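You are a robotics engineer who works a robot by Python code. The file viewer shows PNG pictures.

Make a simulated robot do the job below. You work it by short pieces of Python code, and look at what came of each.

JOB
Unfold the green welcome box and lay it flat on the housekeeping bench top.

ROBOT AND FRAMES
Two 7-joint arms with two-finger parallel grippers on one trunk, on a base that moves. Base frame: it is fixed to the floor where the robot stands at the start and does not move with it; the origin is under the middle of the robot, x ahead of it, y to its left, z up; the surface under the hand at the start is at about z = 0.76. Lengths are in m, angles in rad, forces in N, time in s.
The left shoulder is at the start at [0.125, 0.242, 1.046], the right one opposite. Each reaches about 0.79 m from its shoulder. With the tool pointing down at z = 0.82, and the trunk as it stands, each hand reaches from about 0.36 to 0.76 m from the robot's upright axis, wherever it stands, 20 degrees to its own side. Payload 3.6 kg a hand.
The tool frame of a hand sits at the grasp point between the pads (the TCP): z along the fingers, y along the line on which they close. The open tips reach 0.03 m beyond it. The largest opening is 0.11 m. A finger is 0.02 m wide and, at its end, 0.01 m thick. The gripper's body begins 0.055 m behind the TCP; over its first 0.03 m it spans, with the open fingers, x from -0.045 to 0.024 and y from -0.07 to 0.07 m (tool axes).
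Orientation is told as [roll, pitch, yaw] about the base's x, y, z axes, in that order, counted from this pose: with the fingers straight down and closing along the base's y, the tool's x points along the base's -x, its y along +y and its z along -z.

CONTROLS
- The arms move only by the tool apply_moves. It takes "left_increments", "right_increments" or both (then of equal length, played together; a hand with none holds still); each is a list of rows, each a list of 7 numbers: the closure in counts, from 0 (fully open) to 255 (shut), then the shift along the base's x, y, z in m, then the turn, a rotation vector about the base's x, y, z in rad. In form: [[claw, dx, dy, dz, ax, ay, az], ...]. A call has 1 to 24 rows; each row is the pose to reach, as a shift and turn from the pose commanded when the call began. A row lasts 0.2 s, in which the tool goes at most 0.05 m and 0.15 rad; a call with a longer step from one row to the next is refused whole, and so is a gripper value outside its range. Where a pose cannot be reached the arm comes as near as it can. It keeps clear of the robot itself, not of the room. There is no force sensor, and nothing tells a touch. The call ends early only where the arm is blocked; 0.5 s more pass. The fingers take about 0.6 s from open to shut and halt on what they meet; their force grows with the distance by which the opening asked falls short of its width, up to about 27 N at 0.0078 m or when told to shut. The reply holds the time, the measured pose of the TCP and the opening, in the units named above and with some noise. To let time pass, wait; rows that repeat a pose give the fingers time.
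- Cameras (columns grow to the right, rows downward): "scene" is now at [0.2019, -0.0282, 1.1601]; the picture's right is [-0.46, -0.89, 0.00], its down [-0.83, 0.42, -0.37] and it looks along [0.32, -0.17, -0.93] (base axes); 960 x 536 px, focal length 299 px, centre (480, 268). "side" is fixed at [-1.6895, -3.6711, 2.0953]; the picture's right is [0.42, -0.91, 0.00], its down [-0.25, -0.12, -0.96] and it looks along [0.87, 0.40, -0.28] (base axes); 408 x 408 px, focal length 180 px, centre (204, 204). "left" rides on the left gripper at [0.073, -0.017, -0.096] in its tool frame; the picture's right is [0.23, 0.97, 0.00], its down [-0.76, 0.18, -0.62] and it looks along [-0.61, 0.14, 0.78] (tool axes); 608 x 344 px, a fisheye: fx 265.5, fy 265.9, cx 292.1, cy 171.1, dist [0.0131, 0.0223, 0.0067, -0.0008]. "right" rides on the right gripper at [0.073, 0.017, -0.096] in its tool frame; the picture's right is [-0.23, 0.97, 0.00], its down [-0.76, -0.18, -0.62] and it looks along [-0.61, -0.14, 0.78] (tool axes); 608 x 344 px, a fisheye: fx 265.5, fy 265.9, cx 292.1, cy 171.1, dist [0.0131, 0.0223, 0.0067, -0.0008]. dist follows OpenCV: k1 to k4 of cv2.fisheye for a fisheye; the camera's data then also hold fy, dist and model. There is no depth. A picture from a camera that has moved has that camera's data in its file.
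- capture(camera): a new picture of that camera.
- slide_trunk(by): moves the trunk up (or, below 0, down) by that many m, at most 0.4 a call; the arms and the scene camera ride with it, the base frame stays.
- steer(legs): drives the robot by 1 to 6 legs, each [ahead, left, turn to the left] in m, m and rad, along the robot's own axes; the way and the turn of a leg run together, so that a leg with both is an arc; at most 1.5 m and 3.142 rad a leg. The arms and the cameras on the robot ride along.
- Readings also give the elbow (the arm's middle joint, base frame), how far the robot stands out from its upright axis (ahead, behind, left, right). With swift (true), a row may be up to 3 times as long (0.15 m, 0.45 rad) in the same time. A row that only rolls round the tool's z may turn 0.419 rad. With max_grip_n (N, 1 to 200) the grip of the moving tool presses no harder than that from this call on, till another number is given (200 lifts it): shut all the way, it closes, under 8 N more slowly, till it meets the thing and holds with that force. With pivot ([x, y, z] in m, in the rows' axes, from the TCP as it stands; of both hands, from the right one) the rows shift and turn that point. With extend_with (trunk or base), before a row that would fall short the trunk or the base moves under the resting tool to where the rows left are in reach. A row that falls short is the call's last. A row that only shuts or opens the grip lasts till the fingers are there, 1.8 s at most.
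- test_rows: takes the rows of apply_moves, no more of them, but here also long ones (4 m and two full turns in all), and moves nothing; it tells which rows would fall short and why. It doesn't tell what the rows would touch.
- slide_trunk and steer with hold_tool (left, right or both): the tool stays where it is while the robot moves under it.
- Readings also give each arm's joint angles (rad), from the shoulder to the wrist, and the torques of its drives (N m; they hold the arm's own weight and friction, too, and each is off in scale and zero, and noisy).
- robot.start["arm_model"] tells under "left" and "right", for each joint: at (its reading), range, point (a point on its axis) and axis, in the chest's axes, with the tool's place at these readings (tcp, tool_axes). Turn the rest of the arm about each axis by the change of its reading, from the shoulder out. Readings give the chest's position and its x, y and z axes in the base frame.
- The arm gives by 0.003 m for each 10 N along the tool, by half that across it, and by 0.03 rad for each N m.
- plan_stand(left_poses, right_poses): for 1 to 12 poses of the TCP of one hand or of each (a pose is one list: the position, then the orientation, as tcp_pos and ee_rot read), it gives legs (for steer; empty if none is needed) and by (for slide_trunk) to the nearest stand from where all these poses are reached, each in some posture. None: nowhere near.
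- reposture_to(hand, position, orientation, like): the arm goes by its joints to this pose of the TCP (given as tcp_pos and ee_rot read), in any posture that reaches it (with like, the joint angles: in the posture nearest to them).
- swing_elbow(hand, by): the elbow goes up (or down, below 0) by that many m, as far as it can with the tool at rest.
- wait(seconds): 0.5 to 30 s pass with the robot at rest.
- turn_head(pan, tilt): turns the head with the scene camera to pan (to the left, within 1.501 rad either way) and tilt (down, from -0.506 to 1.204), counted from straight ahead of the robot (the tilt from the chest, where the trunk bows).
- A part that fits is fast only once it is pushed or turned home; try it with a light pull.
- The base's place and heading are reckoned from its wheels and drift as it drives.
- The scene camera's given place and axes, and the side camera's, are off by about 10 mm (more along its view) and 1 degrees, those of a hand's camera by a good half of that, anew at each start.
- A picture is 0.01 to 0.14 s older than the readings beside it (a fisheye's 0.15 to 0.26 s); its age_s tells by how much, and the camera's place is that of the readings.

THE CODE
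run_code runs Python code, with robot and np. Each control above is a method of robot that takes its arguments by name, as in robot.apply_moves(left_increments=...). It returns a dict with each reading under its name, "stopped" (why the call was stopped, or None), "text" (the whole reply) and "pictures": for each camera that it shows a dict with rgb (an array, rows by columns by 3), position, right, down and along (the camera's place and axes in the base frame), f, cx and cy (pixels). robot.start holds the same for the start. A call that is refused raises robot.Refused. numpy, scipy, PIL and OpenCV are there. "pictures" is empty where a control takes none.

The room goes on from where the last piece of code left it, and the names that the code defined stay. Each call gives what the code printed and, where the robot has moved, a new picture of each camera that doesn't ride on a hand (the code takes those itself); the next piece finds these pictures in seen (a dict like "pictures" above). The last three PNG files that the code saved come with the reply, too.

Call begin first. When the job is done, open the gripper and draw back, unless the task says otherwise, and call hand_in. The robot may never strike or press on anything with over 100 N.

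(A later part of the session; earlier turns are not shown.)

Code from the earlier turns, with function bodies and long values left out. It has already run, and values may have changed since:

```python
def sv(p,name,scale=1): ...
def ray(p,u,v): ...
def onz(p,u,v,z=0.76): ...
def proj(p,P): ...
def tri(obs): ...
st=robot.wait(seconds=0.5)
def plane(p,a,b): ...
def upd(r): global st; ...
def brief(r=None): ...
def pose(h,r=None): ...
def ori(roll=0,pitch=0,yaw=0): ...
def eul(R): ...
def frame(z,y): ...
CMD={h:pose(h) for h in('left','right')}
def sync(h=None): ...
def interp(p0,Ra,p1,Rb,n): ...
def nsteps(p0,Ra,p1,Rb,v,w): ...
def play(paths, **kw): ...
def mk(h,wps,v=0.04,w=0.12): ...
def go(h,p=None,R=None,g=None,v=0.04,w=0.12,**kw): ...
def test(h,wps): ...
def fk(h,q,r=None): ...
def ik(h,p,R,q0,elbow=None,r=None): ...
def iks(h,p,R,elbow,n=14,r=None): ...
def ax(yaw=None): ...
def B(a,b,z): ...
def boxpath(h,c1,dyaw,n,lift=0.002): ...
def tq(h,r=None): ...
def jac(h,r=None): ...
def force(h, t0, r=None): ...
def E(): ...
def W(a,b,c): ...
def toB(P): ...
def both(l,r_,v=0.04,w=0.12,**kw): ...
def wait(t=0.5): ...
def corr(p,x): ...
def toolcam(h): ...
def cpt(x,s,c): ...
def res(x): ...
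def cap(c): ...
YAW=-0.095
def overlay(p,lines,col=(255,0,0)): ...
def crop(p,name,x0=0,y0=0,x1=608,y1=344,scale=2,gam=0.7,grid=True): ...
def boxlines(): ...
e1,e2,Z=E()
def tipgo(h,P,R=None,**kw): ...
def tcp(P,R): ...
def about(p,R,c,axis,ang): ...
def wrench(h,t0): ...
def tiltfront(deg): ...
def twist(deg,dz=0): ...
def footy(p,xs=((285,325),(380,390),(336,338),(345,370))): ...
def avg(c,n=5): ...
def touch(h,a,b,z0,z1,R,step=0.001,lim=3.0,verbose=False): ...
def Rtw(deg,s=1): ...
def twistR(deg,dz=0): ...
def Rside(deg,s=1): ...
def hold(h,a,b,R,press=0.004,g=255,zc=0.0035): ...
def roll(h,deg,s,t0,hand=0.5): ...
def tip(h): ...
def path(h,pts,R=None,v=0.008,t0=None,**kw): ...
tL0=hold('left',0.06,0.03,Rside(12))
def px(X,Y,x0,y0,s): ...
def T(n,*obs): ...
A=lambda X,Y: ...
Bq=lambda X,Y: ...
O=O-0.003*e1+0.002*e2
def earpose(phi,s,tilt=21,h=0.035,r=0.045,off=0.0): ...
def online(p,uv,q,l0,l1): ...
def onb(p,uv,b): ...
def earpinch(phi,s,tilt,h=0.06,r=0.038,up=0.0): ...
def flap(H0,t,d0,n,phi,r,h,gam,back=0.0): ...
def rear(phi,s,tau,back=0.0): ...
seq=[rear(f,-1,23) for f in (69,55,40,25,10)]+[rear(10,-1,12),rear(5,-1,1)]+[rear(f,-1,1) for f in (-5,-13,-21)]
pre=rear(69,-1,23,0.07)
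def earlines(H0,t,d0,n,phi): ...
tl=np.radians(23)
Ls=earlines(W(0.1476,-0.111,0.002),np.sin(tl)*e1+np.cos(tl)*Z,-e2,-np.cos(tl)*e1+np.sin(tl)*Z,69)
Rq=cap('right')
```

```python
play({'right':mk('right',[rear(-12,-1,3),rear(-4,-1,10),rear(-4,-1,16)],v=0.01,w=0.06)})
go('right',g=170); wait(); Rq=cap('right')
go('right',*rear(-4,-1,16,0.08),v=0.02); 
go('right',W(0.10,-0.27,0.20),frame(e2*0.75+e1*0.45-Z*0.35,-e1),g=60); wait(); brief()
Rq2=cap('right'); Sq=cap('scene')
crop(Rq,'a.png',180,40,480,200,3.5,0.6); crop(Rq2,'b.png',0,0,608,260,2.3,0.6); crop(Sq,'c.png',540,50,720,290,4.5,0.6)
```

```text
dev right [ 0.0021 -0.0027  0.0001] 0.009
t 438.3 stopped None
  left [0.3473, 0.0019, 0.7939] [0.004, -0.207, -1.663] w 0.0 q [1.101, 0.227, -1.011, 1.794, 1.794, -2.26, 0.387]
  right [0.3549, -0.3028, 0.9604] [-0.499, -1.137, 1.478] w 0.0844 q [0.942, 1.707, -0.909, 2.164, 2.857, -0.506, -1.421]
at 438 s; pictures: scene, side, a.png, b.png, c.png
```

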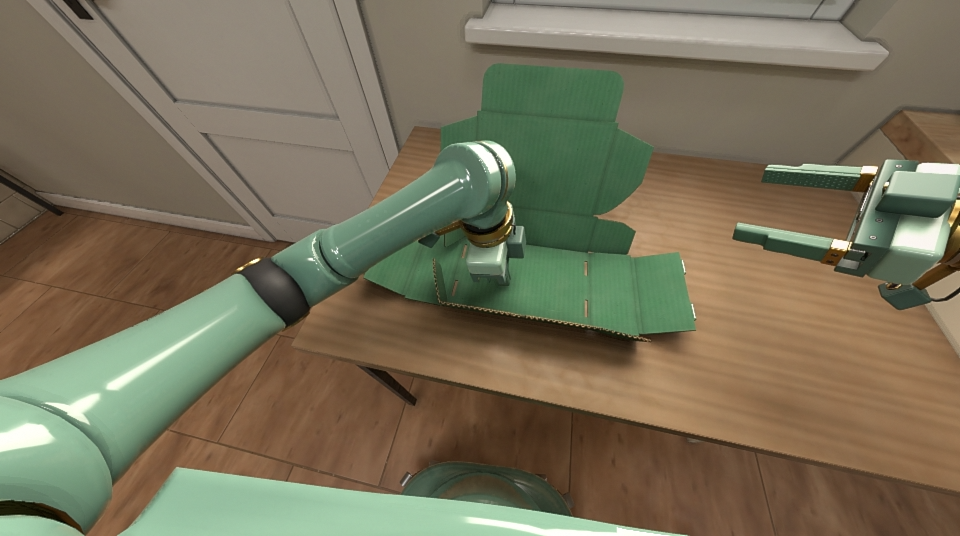

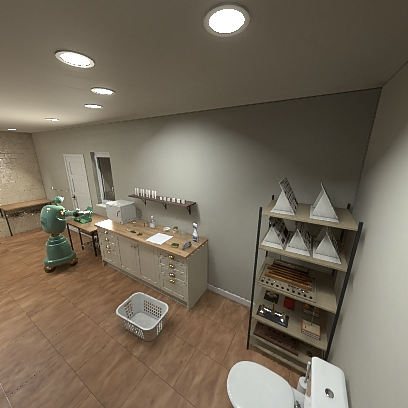

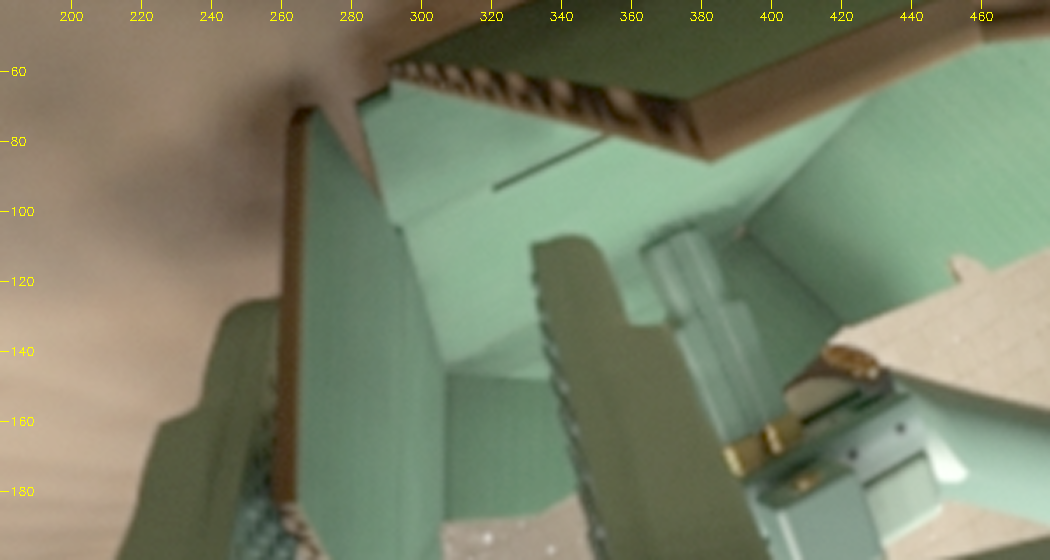

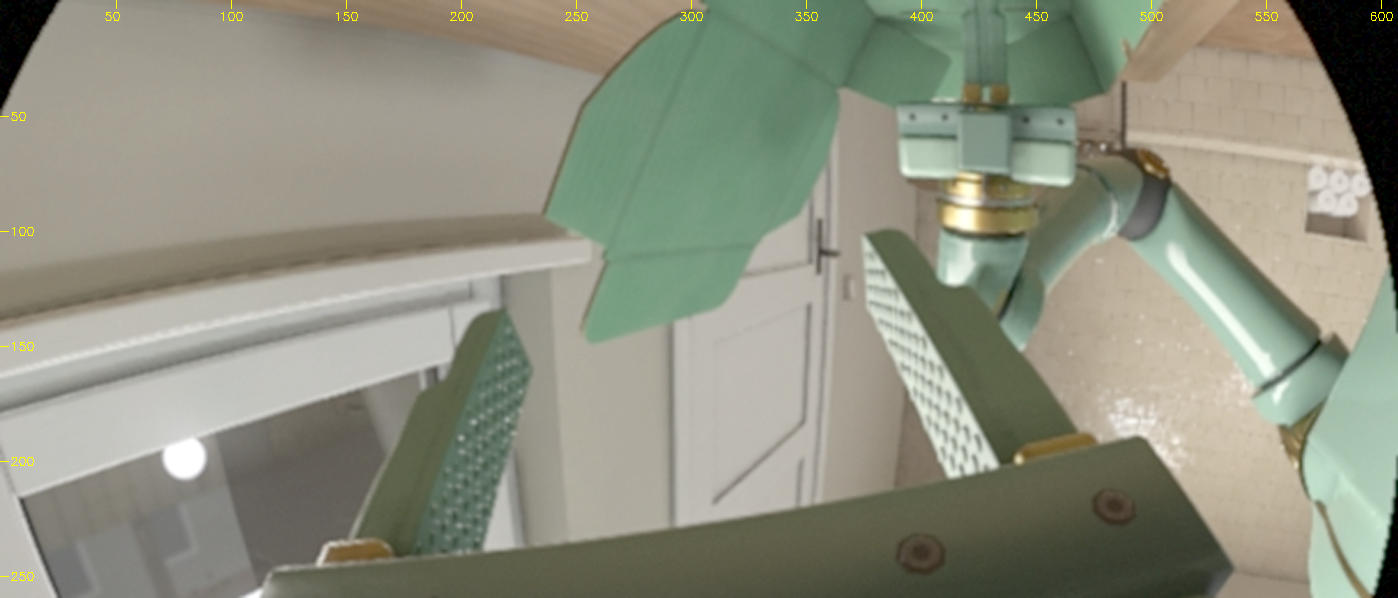

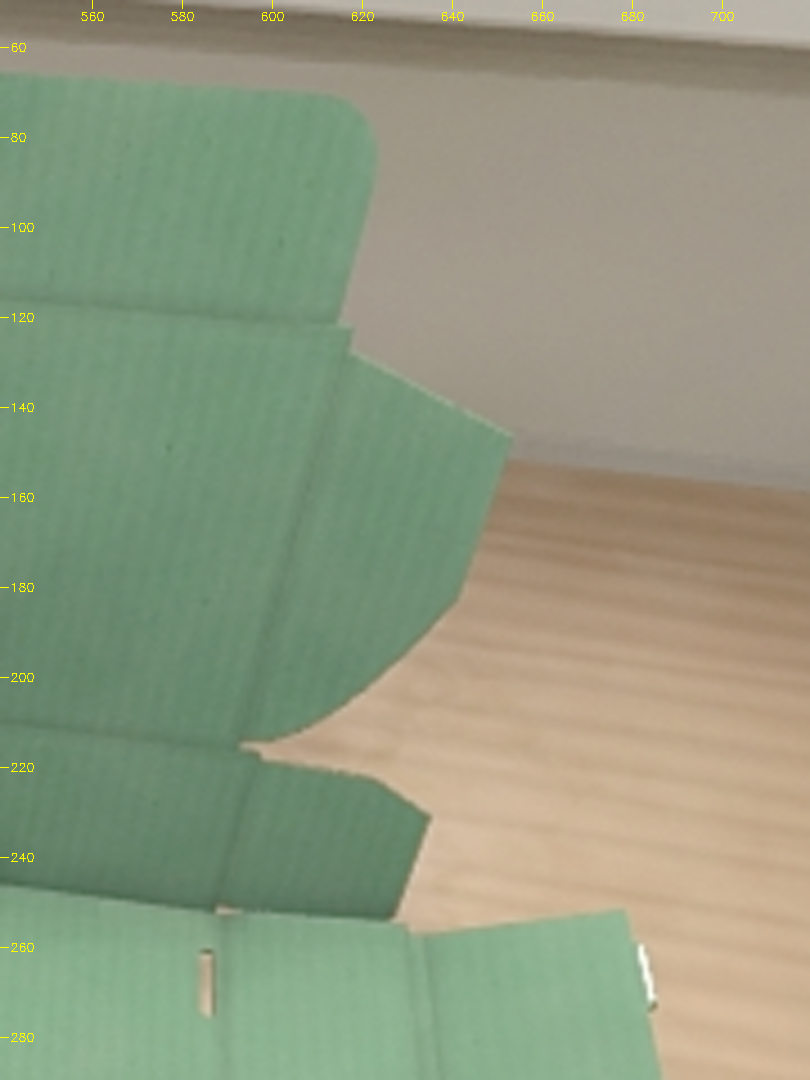

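```python
A=lambda X,Y:(Rq2,*px(X,Y,0,0,2.3)); Bq=lambda X,Y:(Sq,*px(X,Y,540,50,4.5))
Pt=T('lid top R',A(603,257),Bq(352,328)); Pd=T('dust top',A(545,213),Bq(513,436)); Pd2=T('dust low',A(581,106),Bq(460,600)); Pb=T('root',A(707,8),Bq(240,745))
T('lid top L',A(755,245),(Sq,476.5,111.5)); T('L dust top',A(801,215),(Sq,440.5,127)); T('tuck top R',A(590,342),Bq(352,100))
print(st['right_elbow'])
print('base corners',[toB(onz(Sq,*uv,0.763)) for uv in [(587.8,251.5),(585.3,261),(585.3,275),(586.3,299),(586.3,316),(458,280),(454,295)]])
```

```text
lid top R [ 0.248  -0.1004  0.192 ] [0.0003, 0.0003]
dust top [ 0.2351 -0.1599  0.1678] [0.0002, 0.0002]
dust low [ 0.2106 -0.1614  0.1211] [0.0011, 0.0011]
root [ 0.1816 -0.1017  0.0658] [0.0005, 0.0005]
lid top L [0.248  0.1102 0.1915] [0.0036, 0.0036]
L dust top [0.2294 0.1671 0.1676] [0.0004, 0.0004]
tuck top R [ 0.2751 -0.0816  0.2463] [0.0003, 0.0003]
[-0.0094, -0.553, 1.1034]
base corners [array([ 0.1509, -0.1111,  0.003 ]), array([ 0.1288, -0.1067,  0.003 ]), array([ 0.099 , -0.1068,  0.003 ]), array([ 0.0521, -0.1085,  0.003 ]), array([ 0.0214, -0.1086,  0.003 ]), array([0.0488, 0.1083, 0.003 ]), array([0.0192, 0.1082, 0.003 ])]
at 438 s; pictures: none, as the robot has not moved
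```

```python
YAW+=0.009; O=O+0.001*e1; e1,e2,Z=E()
go('right',W(0.06,-0.22,0.17),Rside(20,-1),g=255,max_grip_n=200)
tipgo('left',W(0.06,0.03,0.04),v=0.02); tipgo('left',W(0.06,0.05,0.13)); tipgo('left',W(0.05,0.16,0.15),Rside(0))
upd(robot.swing_elbow(hand='left',by=0.08)); print(st['left_elbow'])
tipgo('right',W(0.065,-0.04,0.13),Rside(12,-1)); tR0=hold('right',0.07,-0.03,Rside(12,-1))
def front(phi,s,tau,back=0.0):
    tl=np.radians(tau); t=-np.sin(tl)*e1+np.cos(tl)*Z; n=np.cos(tl)*e1+np.sin(tl)*Z
    return flap(W(0.0014,s*0.111,0.002),t,s*e2,n,phi,0.048,0.05,22,back)
seq=[front(69,1,22),front(60,1,14),front(50,1,8)]+[front(f,1,5) for f in (35,20,5)]+[front(f,1,2) for f in (-5,-13,-21)]
pre=front(69,1,22,0.07)
t=test('left',[pre]+seq); assert 'short' not in t
go('left',*pre,g=160); wait()
tl=np.radians(22); Ls=earlines(W(0.0014,0.111,0.002),-np.sin(tl)*e1+np.cos(tl)*Z,e2,np.cos(tl)*e1+np.sin(tl)*Z,69)
tl=np.radians(27); Ls+=earlines(W(0.1476,0.111,0.002),np.sin(tl)*e1+np.cos(tl)*Z,e2,-np.cos(tl)*e1+np.sin(tl)*Z,69)
crop(overlay(cap('left'),Ls),'a.png'); crop(overlay(cap('scene'),Ls),'b.png',380,180,520,330,5,0.6)
```

```text
dev left [-0.0025  0.0018 -0.0003] 0.005
[0.2552, 0.4012, 1.1269]
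hold right [ 0.0704 -0.0297  0.0046] [-0.4  0.5 -7.4]
every row is in reach
at 454 s; pictures: scene, side, a.png, b.png
```

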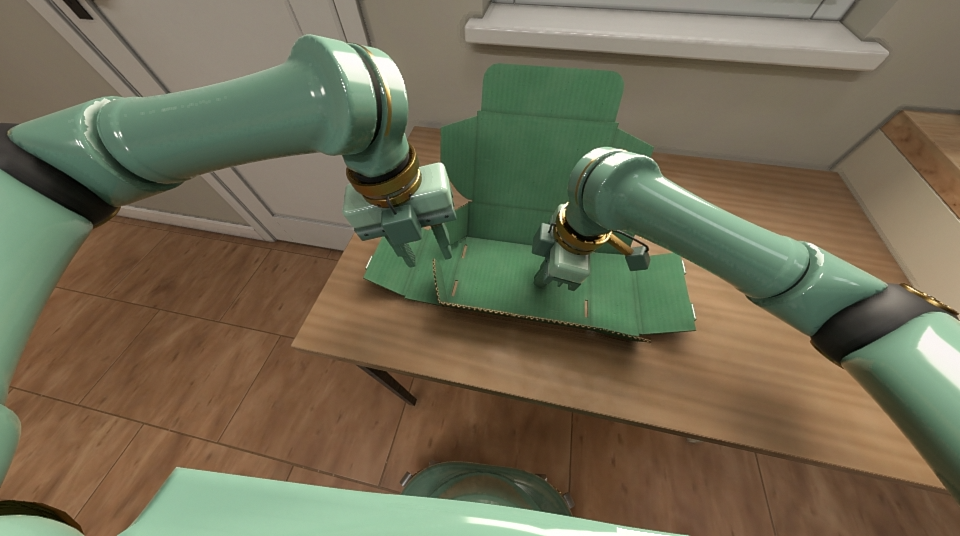

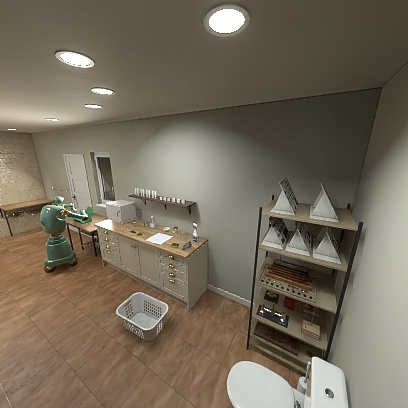

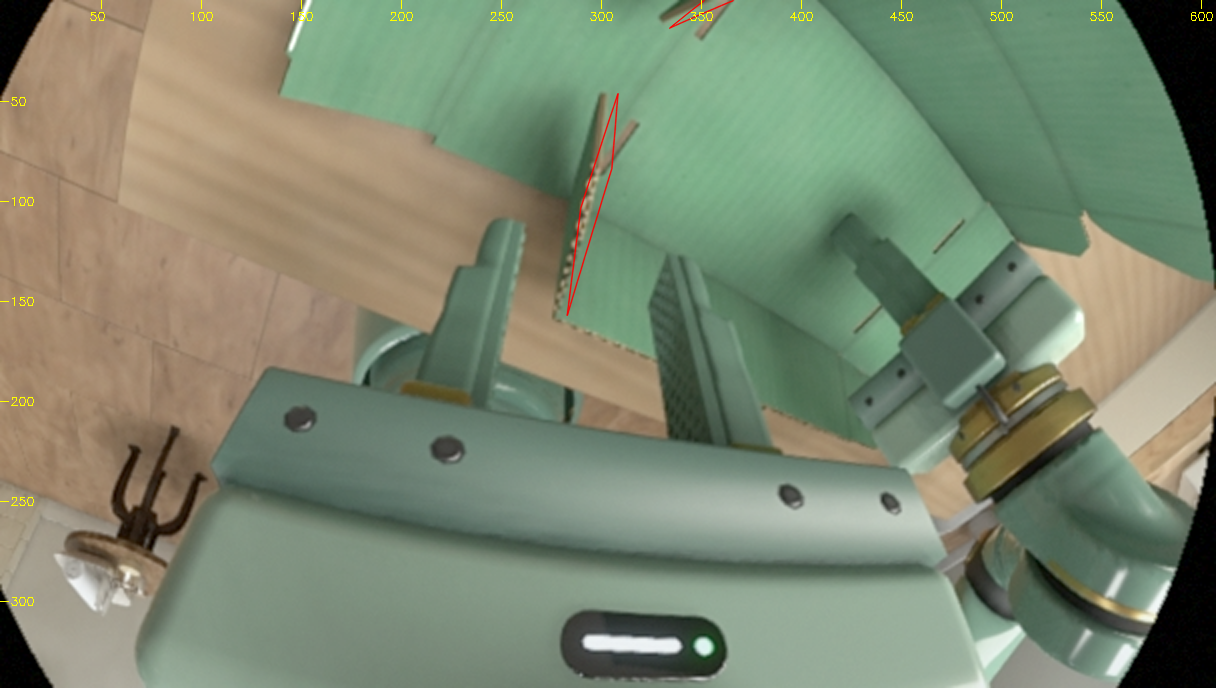

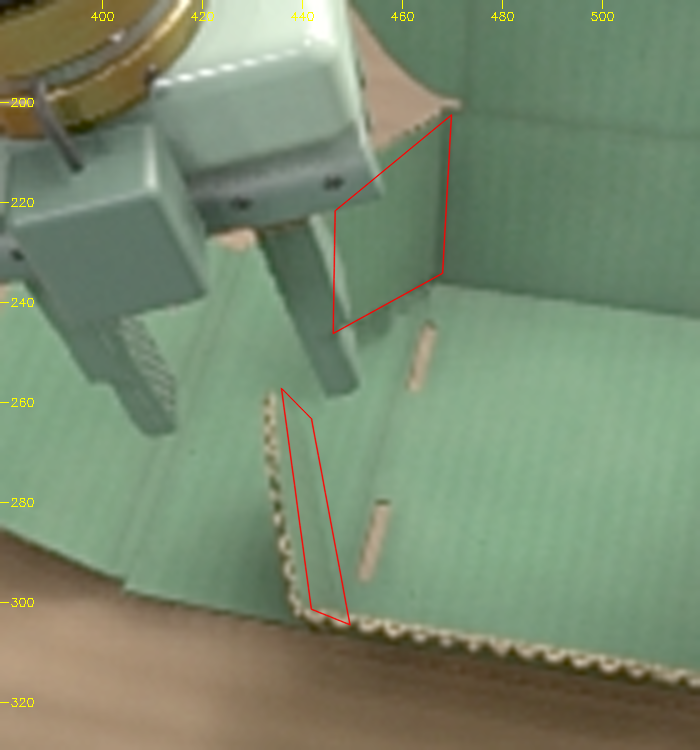

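```python
O=O+0.0032*e2
seq=[front(69,1,22),front(60,1,14),front(50,1,8)]+[front(f,1,5) for f in (35,20,5)]+[front(f,1,2) for f in (-5,-13,-21)]
go('left',*seq[0],v=0.015); play({'left':[(*CMD['left'],g) for g in (200,225,245)]}); go('left',g=255,max_grip_n=7); wait(); print(st['left_grip_width'])
play({'left':mk('left',seq[1:],v=0.01,w=0.06)}); wait(1.0); print(st['left_grip_width'],force('right',tR0))
crop(cap('scene'),'a.png',350,200,560,350,4,0.6)
play({'left':mk('left',[front(-12,1,4),front(-4,1,10)],v=0.01,w=0.06)})
go('left',g=130); go('left',*front(-4,1,10,0.075),v=0.02); wait()
crop(cap('left'),'b.png',150,0,450,220,3.5,0.6)
```

```text
0.0027
0.0027 [-1.4  0.6 -5.3]
  dev left [-0.0028 -0.0005 -0.0013] 0.004
at 471 s; pictures: scene, side, a.png, b.png
```

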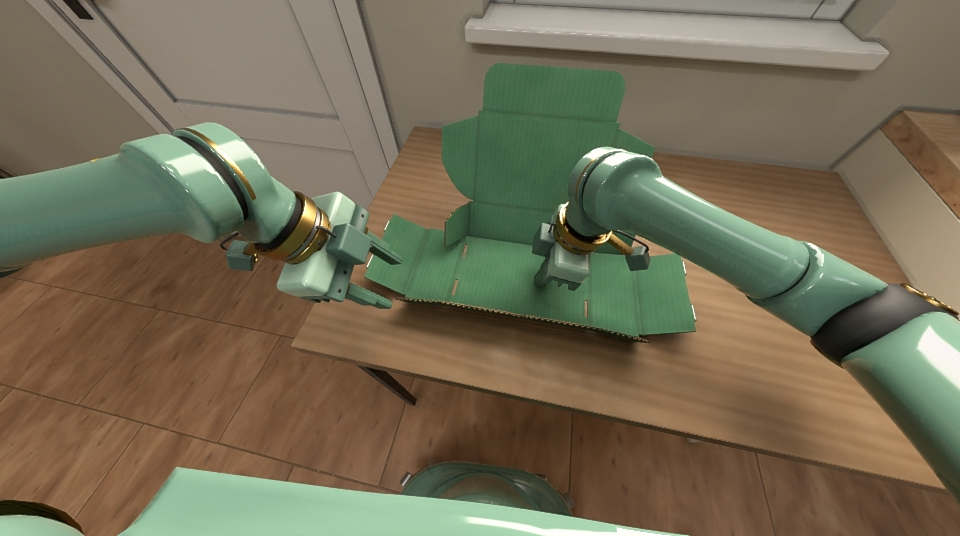

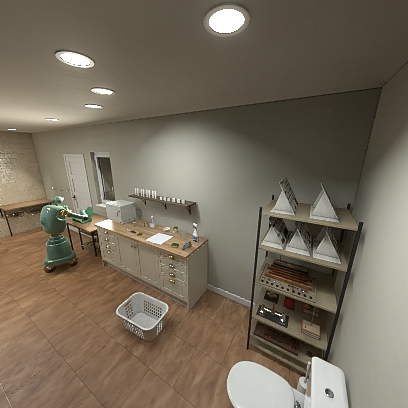

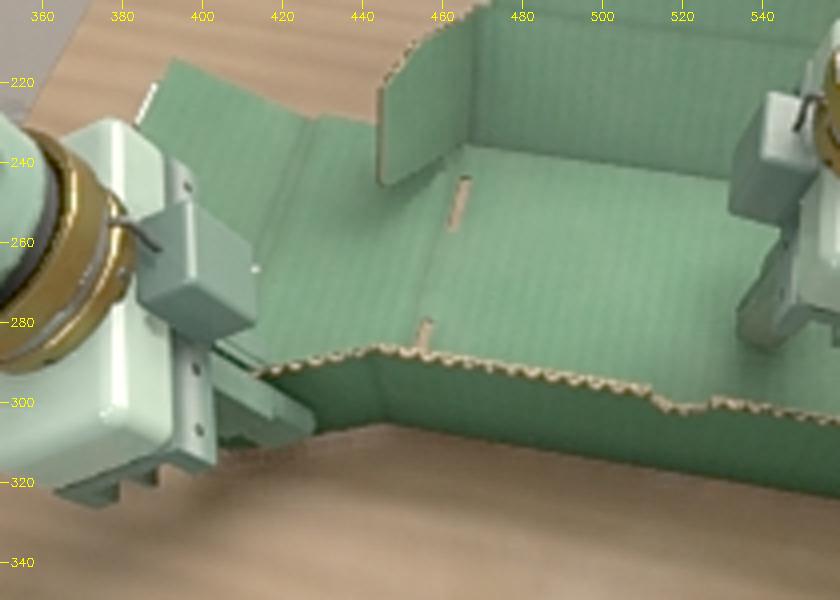

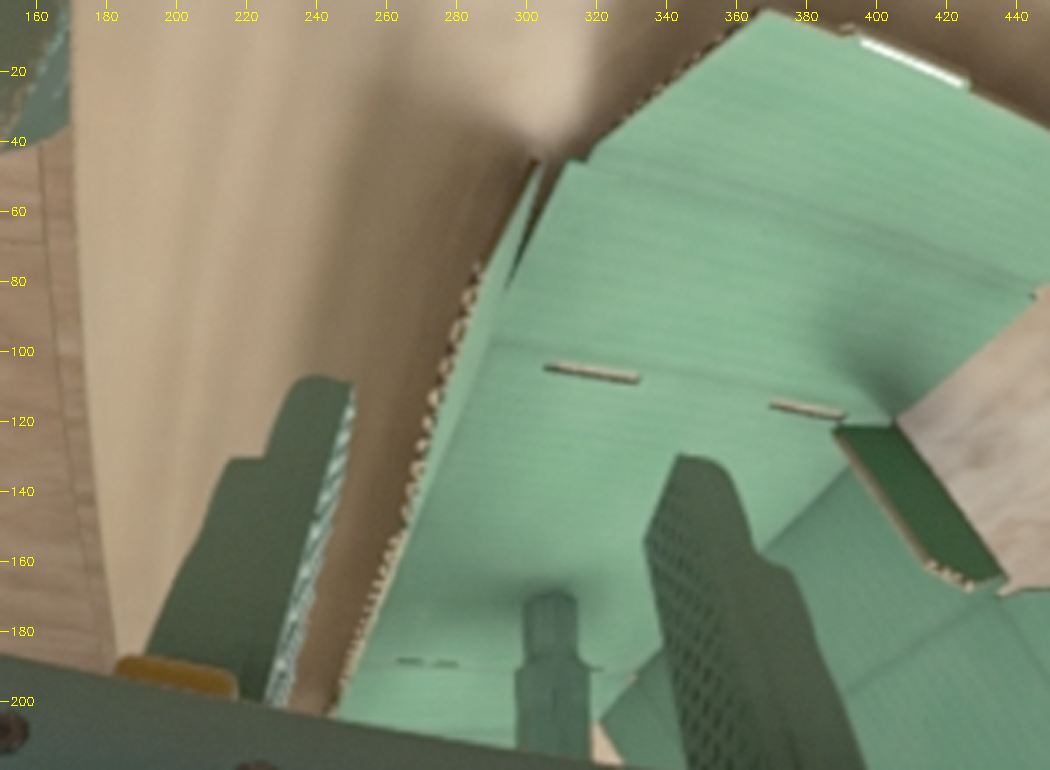

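```python
def rear(phi,s,tau,back=0.0):
    tl=np.radians(tau); t=np.sin(tl)*e1+np.cos(tl)*Z; n=-np.cos(tl)*e1+np.sin(tl)*Z
    return flap(W(0.1476,s*0.111,0.002),t,s*e2,n,phi,0.05,0.047,44,back)
seq=[rear(f,1,27) for f in (69,55,40,25,12)]+[rear(8,1,18),rear(3,1,9)]+[rear(f,1,8) for f in (-5,-13,-21)]
pre=rear(69,1,27,0.07)
t=test('left',[(W(0.03,0.17,0.16),ori(0,0,YAW-0.8)),pre]+seq); assert 'short' not in t
play({'left':mk('left',[(W(0.03,0.17,0.16),ori(0,0,YAW-0.8),170),pre])}); wait()
tl=np.radians(27); Ls=earlines(W(0.1476,0.111,0.002),np.sin(tl)*e1+np.cos(tl)*Z,e2,-np.cos(tl)*e1+np.sin(tl)*Z,69)
crop(overlay(cap('left'),Ls),'a.png',150,0,450,220,3,0.6)
go('left',*seq[0],v=0.015); play({'left':[(*CMD['left'],g) for g in (200,225,245)]}); go('left',g=255,max_grip_n=9); wait(); print(st['left_grip_width'])
assert 0.0015<st['left_grip_width']<0.005
play({'left':mk('left',seq[1:],v=0.01,w=0.06)}); wait(1.0); print(st['left_grip_width'],force('right',tR0),st['left_elbow'])
crop(cap('left'),'b.png',100,0,520,220,2.5,0.6)
```

```text
every row is in reach
0.0029
0.0029 [ 3.8  4.3 -8.9] [0.2687, 0.3293, 0.9579]
at 489 s; pictures: scene, side, a.png, b.png
```

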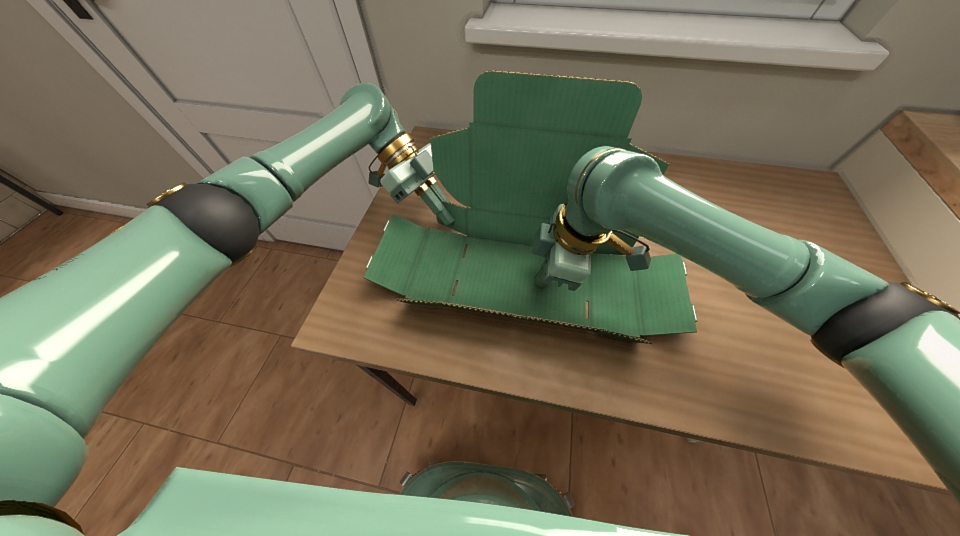

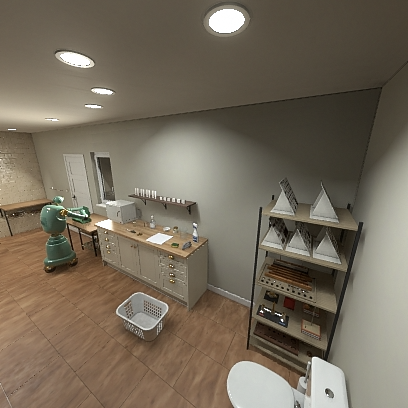

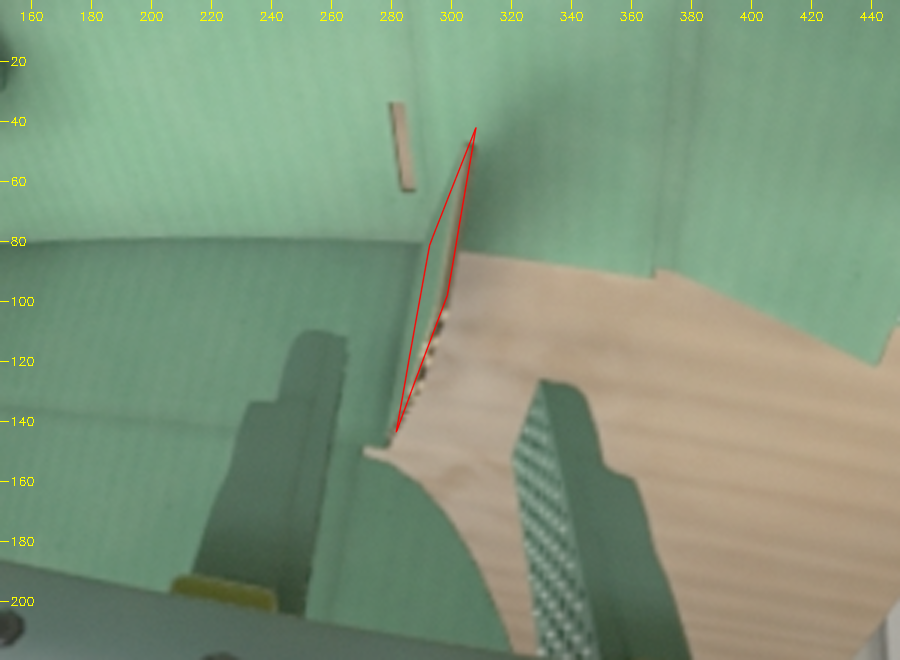

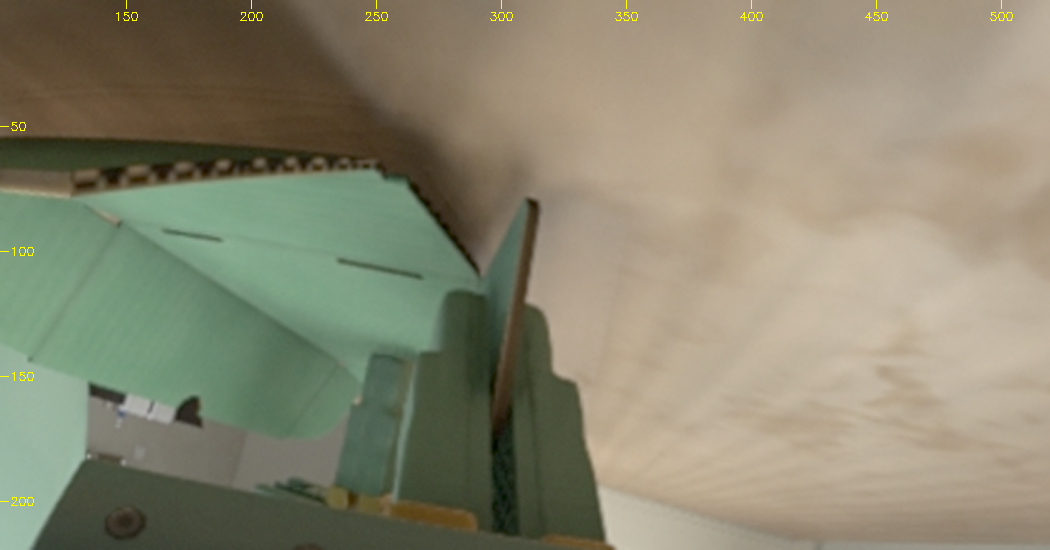

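```python
play({'left':mk('left',[rear(-12,1,12),rear(-4,1,20)],v=0.01,w=0.06)})
go('left',g=170); go('left',*rear(-4,1,20,0.09),v=0.02)
def Rel(eps,s): return Rtw(90-eps,s)
def dirs(eps,s):
    e=np.radians(eps); return np.cos(e)*s*e2+np.sin(e)*Z, np.sin(e)*s*e2-np.cos(e)*Z
go('left',W(0.075,0.27,0.14),Rel(55,1),g=160); wait()
Lq=cap('left'); Sq=cap('scene'); crop(Lq,'a.png',100,0,520,220,3,0.6); crop(Sq,'b.png',350,180,520,320,6,0.6); brief(); print(st['left_elbow'])
```

```text
dev left [-0.0028  0.0013 -0.0004] 0.005
t 495.9 stopped None
  left [0.3808, 0.24, 0.899] [-0.611, -0.003, -0.083] w 0.0407 q [1.538, 1.117, -1.26, 1.834, 2.421, -1.545, 1.014]
  right [0.351, -0.0687, 0.7938] [0.002, -0.212, 1.485] w 0.0 q [1.227, 0.499, -1.157, 1.923, 1.798, -1.977, 0.422]
[0.1508, 0.5103, 1.0383]
at 496 s; pictures: scene, side, a.png, b.png
```

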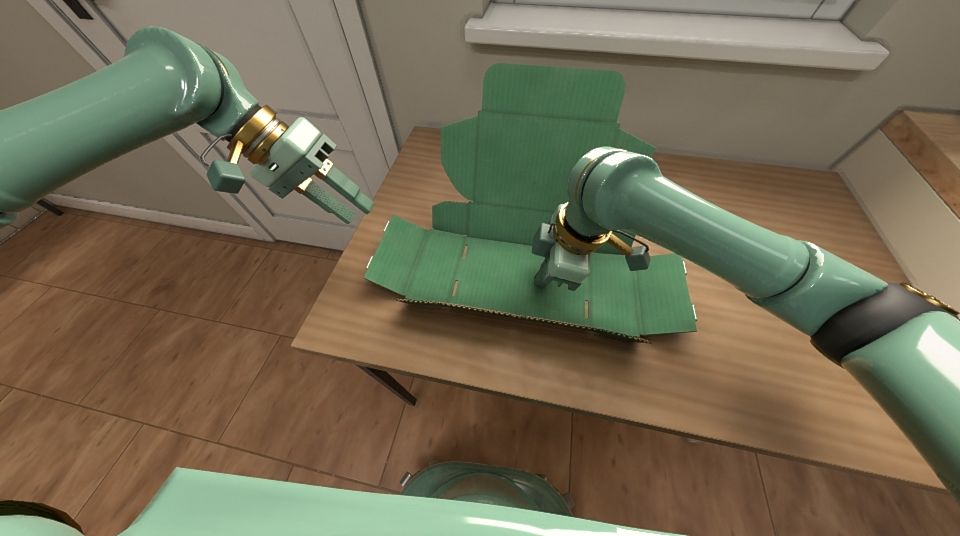

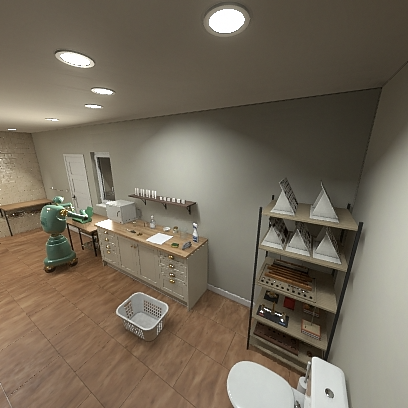

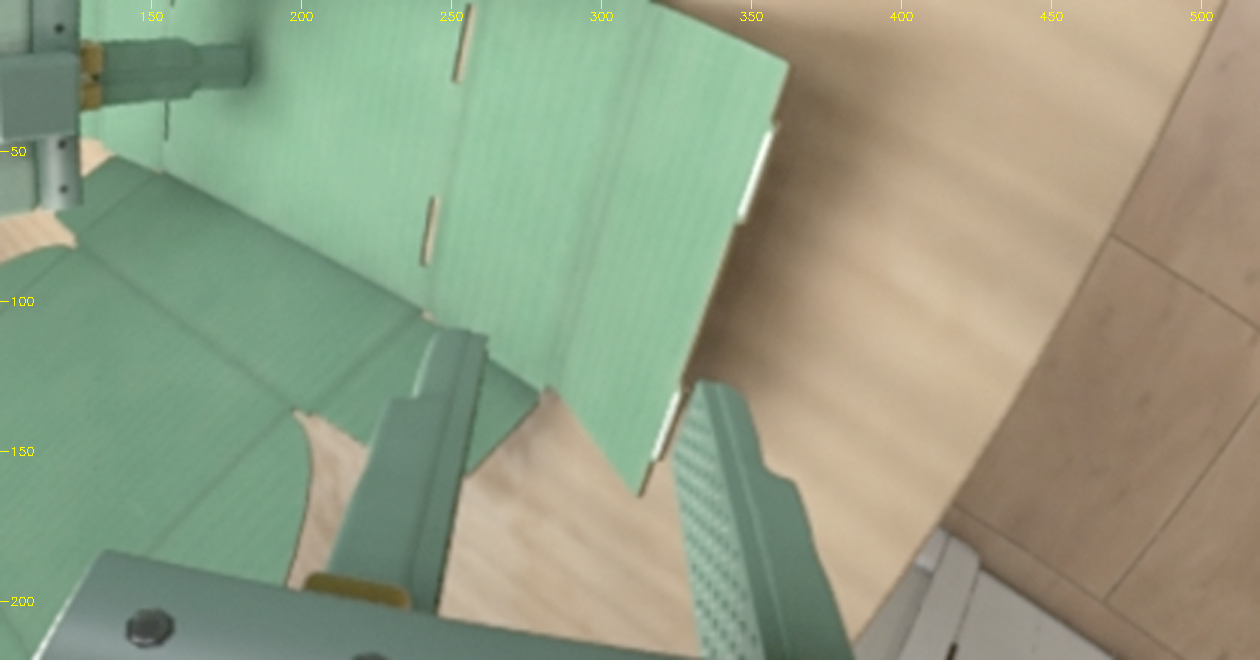

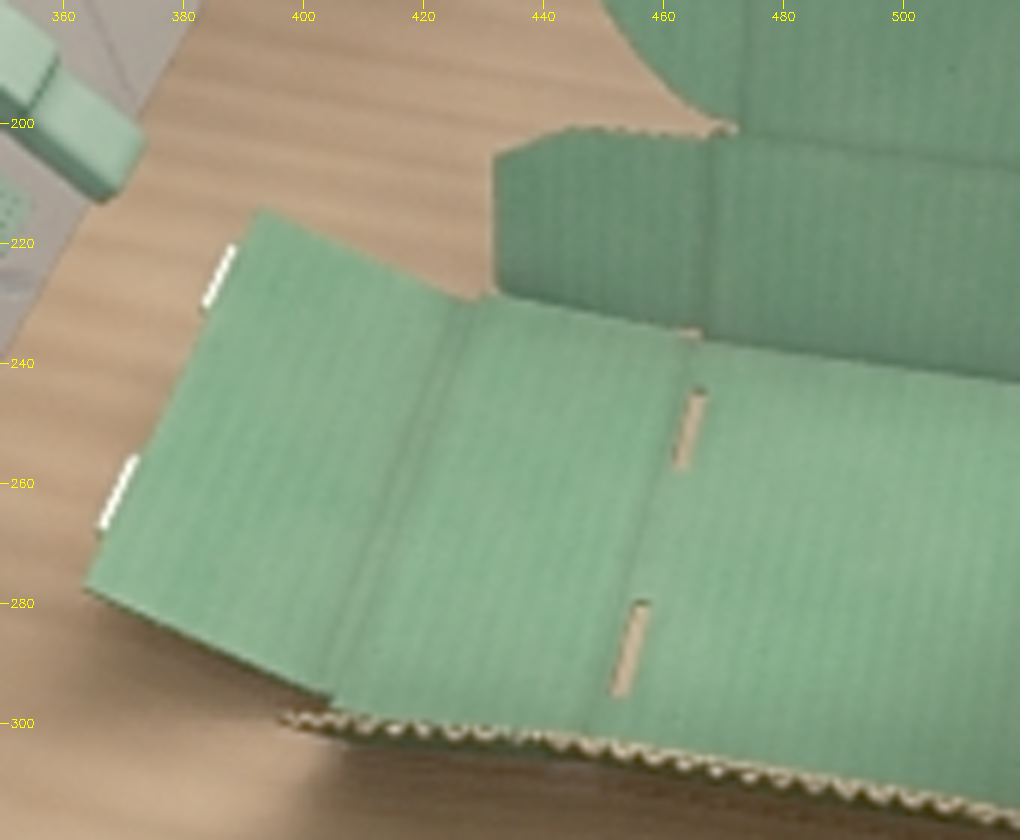

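```python
A=lambda X,Y:(Lq,*px(X,Y,100,0,3)); Bq=lambda X,Y:(Sq,*px(X,Y,350,180,6))
F1=T('foot front',A(788,63),Bq(85,588)); F2=T('foot rear',A(637,496),Bq(260,209)); T('crease2 rear',A(556,392),Bq(460,298)); T('slot',A(457,82),Bq(641,602)); T('base crease rear',A(428,318),Bq(690,338))
print(toB(onz(Sq,*px(690,338,350,180,6),0.763)),toB(onz(Sq,*px(584,728,350,180,6),0.763)))
CB=0.1155
def scoop(F0,s,psi,eps,w,c,a=0.075,gap=0.0):
    r=np.array([abs(F0[0])-CB,F0[1]-0.0015]); ang=np.radians(psi)
    f=np.array([r[0]*np.cos(ang)-r[1]*np.sin(ang),r[0]*np.sin(ang)+r[1]*np.cos(ang)])
    F=W(a,s*(CB+f[0]),0.0015+f[1]); up,o=dirs(eps,s)
    return F-(w/2-gap)*o+up*(0.03-c), Rel(eps,s)
F0=(F1[1:]+F2[1:])/2-[0,0.002]; w=st['left_grip_width']
seq=[scoop(F0,1,0,55,w,-0.02,gap=0.007),scoop(F0,1,0,55,w,0.018,gap=0.007)]+[scoop(F0,1,p_,55+p_*0.6,w,0.018+p_*0.0002) for p_ in (0,10,20,30,40,50,58)]
t=test('left',seq); assert 'short' not in t
play({'left':mk('left',seq[:1],v=0.03)}); play({'left':mk('left',seq[1:],v=0.008,w=0.06)}); wait()
Lq=cap('left'); Sq=cap('scene'); crop(Lq,'a.png',100,0,520,220,3,0.6); crop(Sq,'b.png',350,180,520,320,5,0.6); print(tip('left'))
```

```text
foot front [0.0056 0.2447 0.0429] [0.0009, 0.0009]
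foot rear [0.1421 0.2443 0.044 ] [0.0012, 0.0012]
crease2 rear [0.1451 0.1876 0.0106] [0.0014, 0.0014]
slot [0.0492 0.1073 0.0035] [0.0008, 0.0008]
base crease rear [0.1483 0.1139 0.0034] [0.0021, 0.0021]
[0.1459 0.1139 0.003 ] [0.0065 0.1141 0.003 ]
every row is in reach
  dev left [-0.003   0.0012 -0.0006] 0.001
[0.0718 0.1304 0.1024]
at 502 s; pictures: scene, side, a.png, b.png
```

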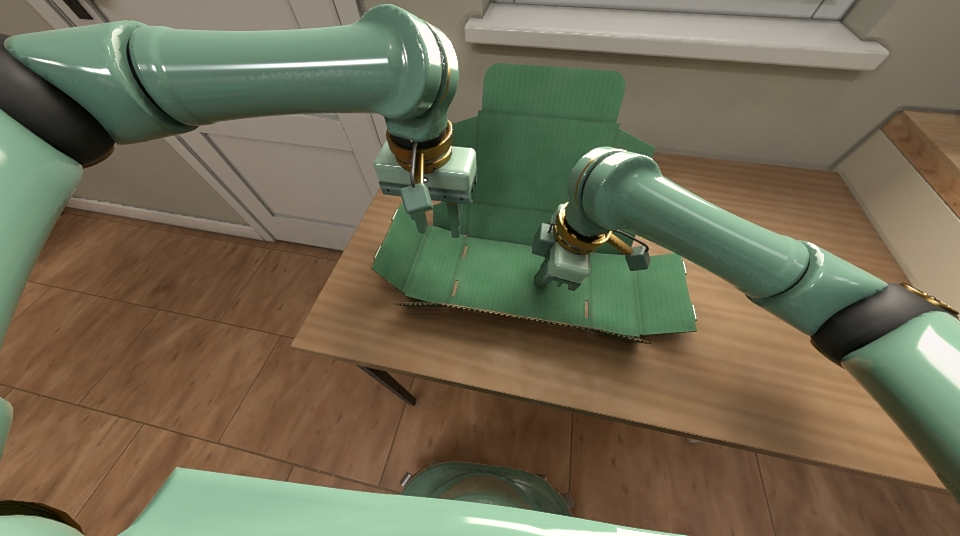

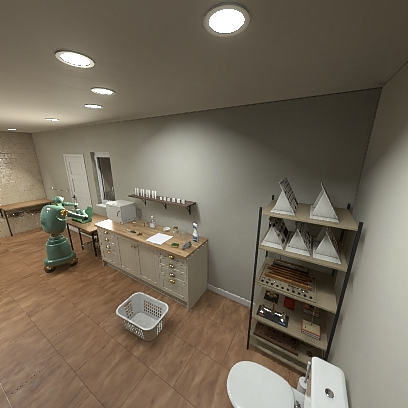

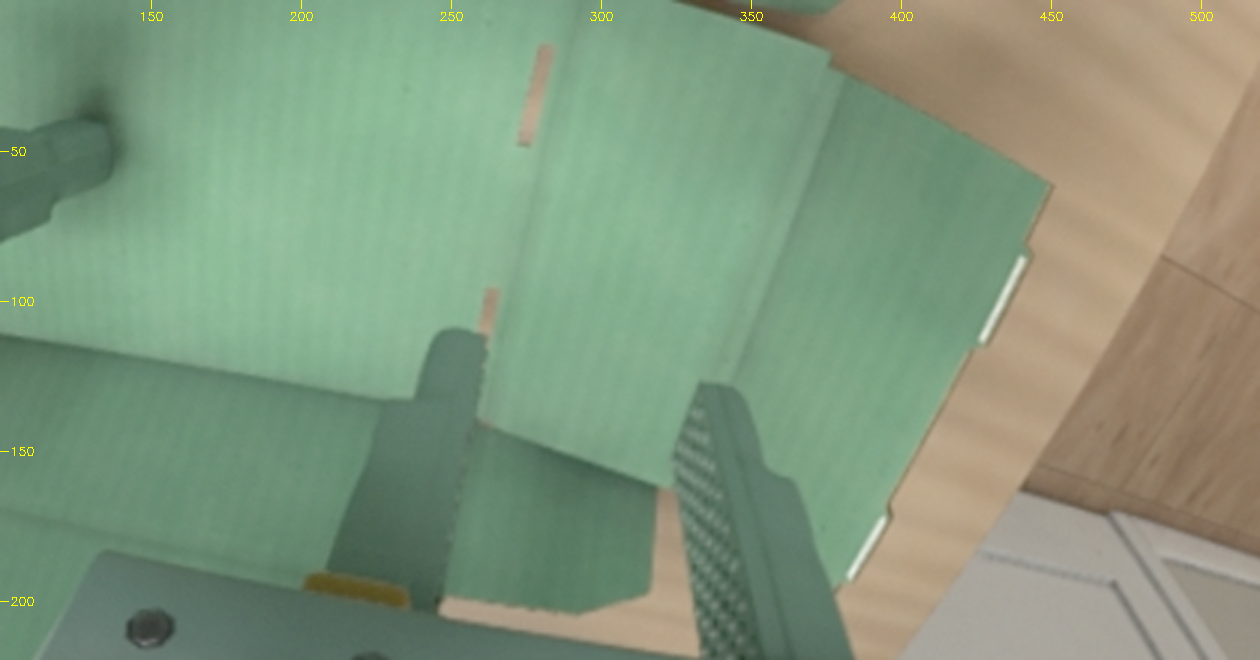

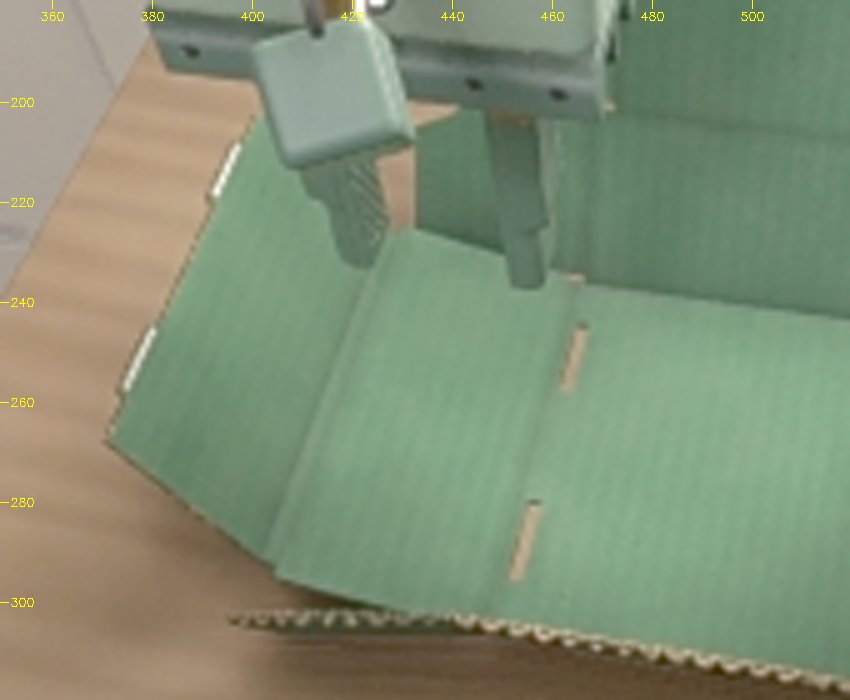

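```python
A=lambda X,Y:(Lq,*px(X,Y,100,0,3)); Bq=lambda X,Y:(Sq,*px(X,Y,350,180,5))
F1=T('foot front',A(1050,184),Bq(106,441)); C1=T('crease1',A(831,50),Bq(275,575)); C2=T('crease2',A(845,76),Bq(262,557))
print(np.degrees(np.arctan2(F1[2]-C2[2],F1[1]-C2[1])),np.linalg.norm((F1-C2)[1:]),np.degrees(np.arctan2(C1[2]-0.003,C1[1]-0.114)),np.hypot(C1[2]-0.003,C1[1]-0.114))
```

```text
foot front [0.0077 0.2242 0.0726] [0.0001, 0.0001]
crease1 [-0.001  0.181  0.017] [0.0005, 0.0005]
crease2 [0.0047 0.1872 0.017 ] [0.0005, 0.0005]
56.3395681197289 0.06676503258926238 11.836323680367292 0.06840648606328575
at 502 s; pictures: none, as the robot has not moved
```

```python
CB=0.114; L1=0.069; LS=0.007; L2=0.064
def side(s,th1,ths,eps,dtip,a=0.075):
    # dtip: distance of the finger tips from crease 2, along the inner panel
    u1,_=dirs(th1,s); us,_=dirs(ths,s); u2,_=dirs(eps,s)
    return W(a,s*CB,0.0015)+L1*u1+LS*us+(dtip+0.0296)*u2, Rel(eps,s)
tipgo('right',W(0.07,-0.04,0.03),v=0.01)
tipgo('left',W(0.075,0.20,0.13),Rel(70,1))
seq=[side(1,12,25,56,0.085),side(1,12,25,56,0.032)]
print(toB(side(1,12,25,56,L2-0.0296)[0]),F1)
up=[side(1,t_,(t_+e_)/2,e_,0.032) for t_,e_ in ((22,57),(32,58),(42,60),(52,62),(64,64))]
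t=test('left',seq+up); assert 'short' not in t
play({'left':mk('left',[seq[0]+(180,)],v=0.03)}); play({'left':mk('left',seq[1:],v=0.012)})
play({'left':[(*CMD['left'],g) for g in (210,235)]}); go('left',g=255,max_grip_n=6); wait(); print(st['left_grip_width'])
assert 0.0015<st['left_grip_width']<0.005
play({'left':mk('left',up,v=0.008,w=0.06)}); wait(); print(st['left_grip_width'])
Lq=cap('left'); Sq=cap('scene'); crop(Lq,'a.png',180,0,420,200,4,0.6); crop(Sq,'b.png',350,180,520,320,5,0.6)
```

```text
[0.075  0.2236 0.0719] [0.0077 0.2242 0.0726]
every row is in reach
  dev left [-0.0013  0.0027  0.0003] 0.006
0.0026
0.0026
at 513 s; pictures: scene, side, a.png, b.png
```

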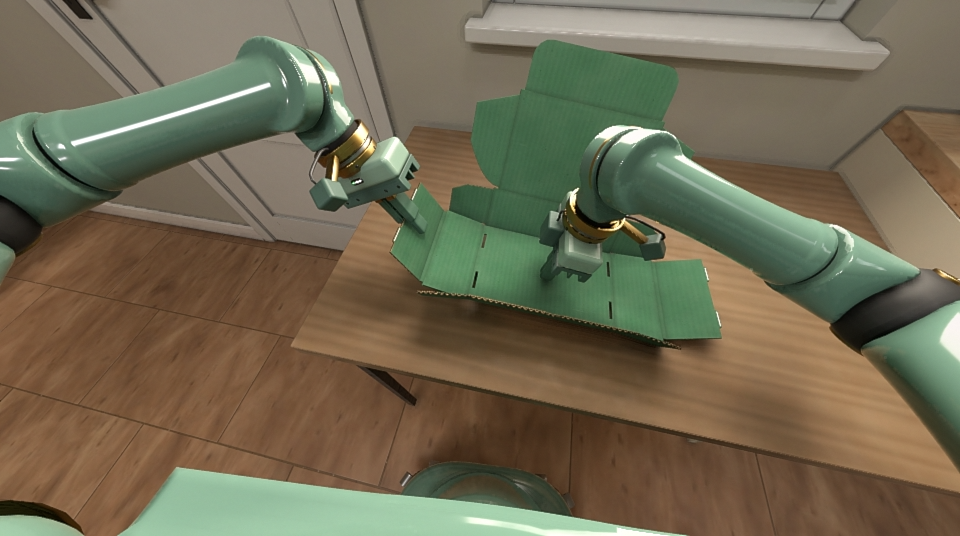

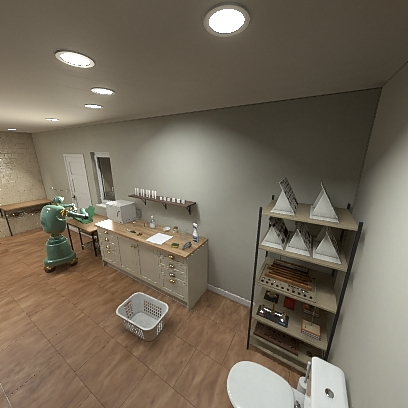

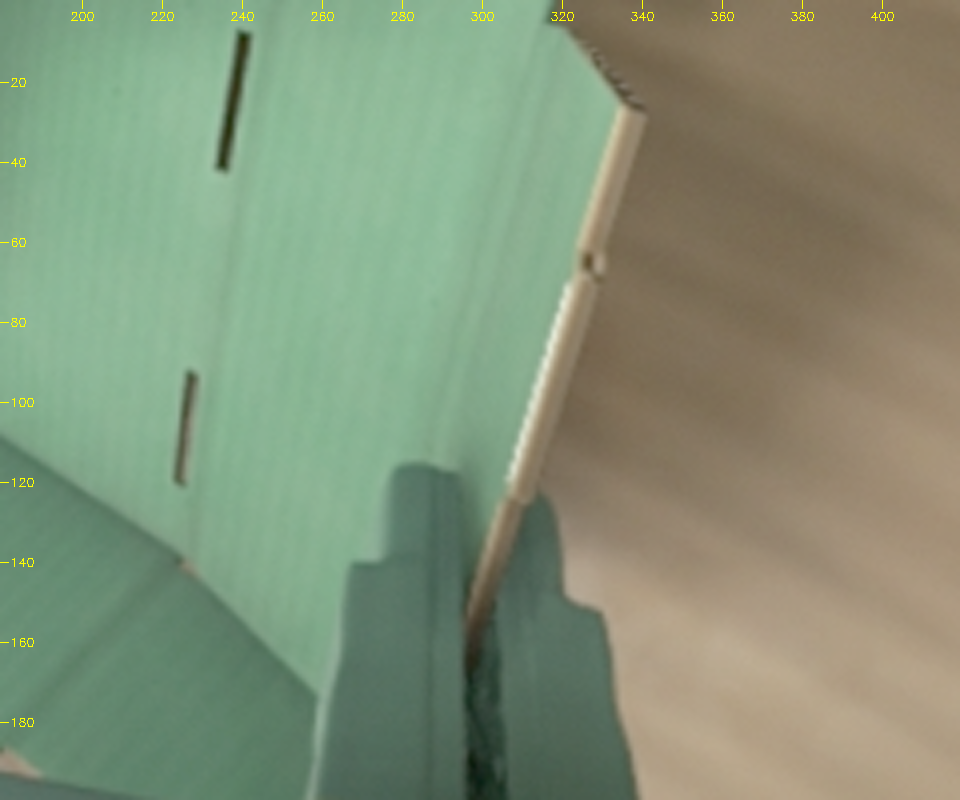

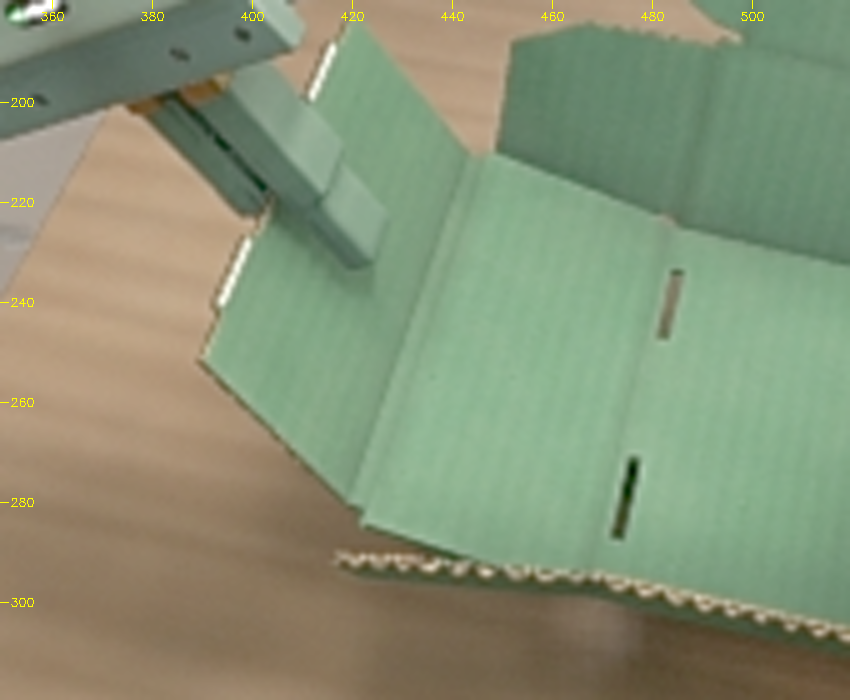

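```python
play({'left':mk('left',up[::-1][1:]+[seq[1]],v=0.008,w=0.06)}); wait()
S=cap('scene')
def slots(): return [(W(a0,s*0.1077,0.003),W(a1,s*0.1077,0.003)) for s in(1,-1) for a0,a1 in((0.0195,0.049),(0.099,0.1285))]
crop(overlay(S,slots()),'a.png',350,190,720,360,3.8,0.6)
```

```text
at 516 s; pictures: scene, side, a.png
```

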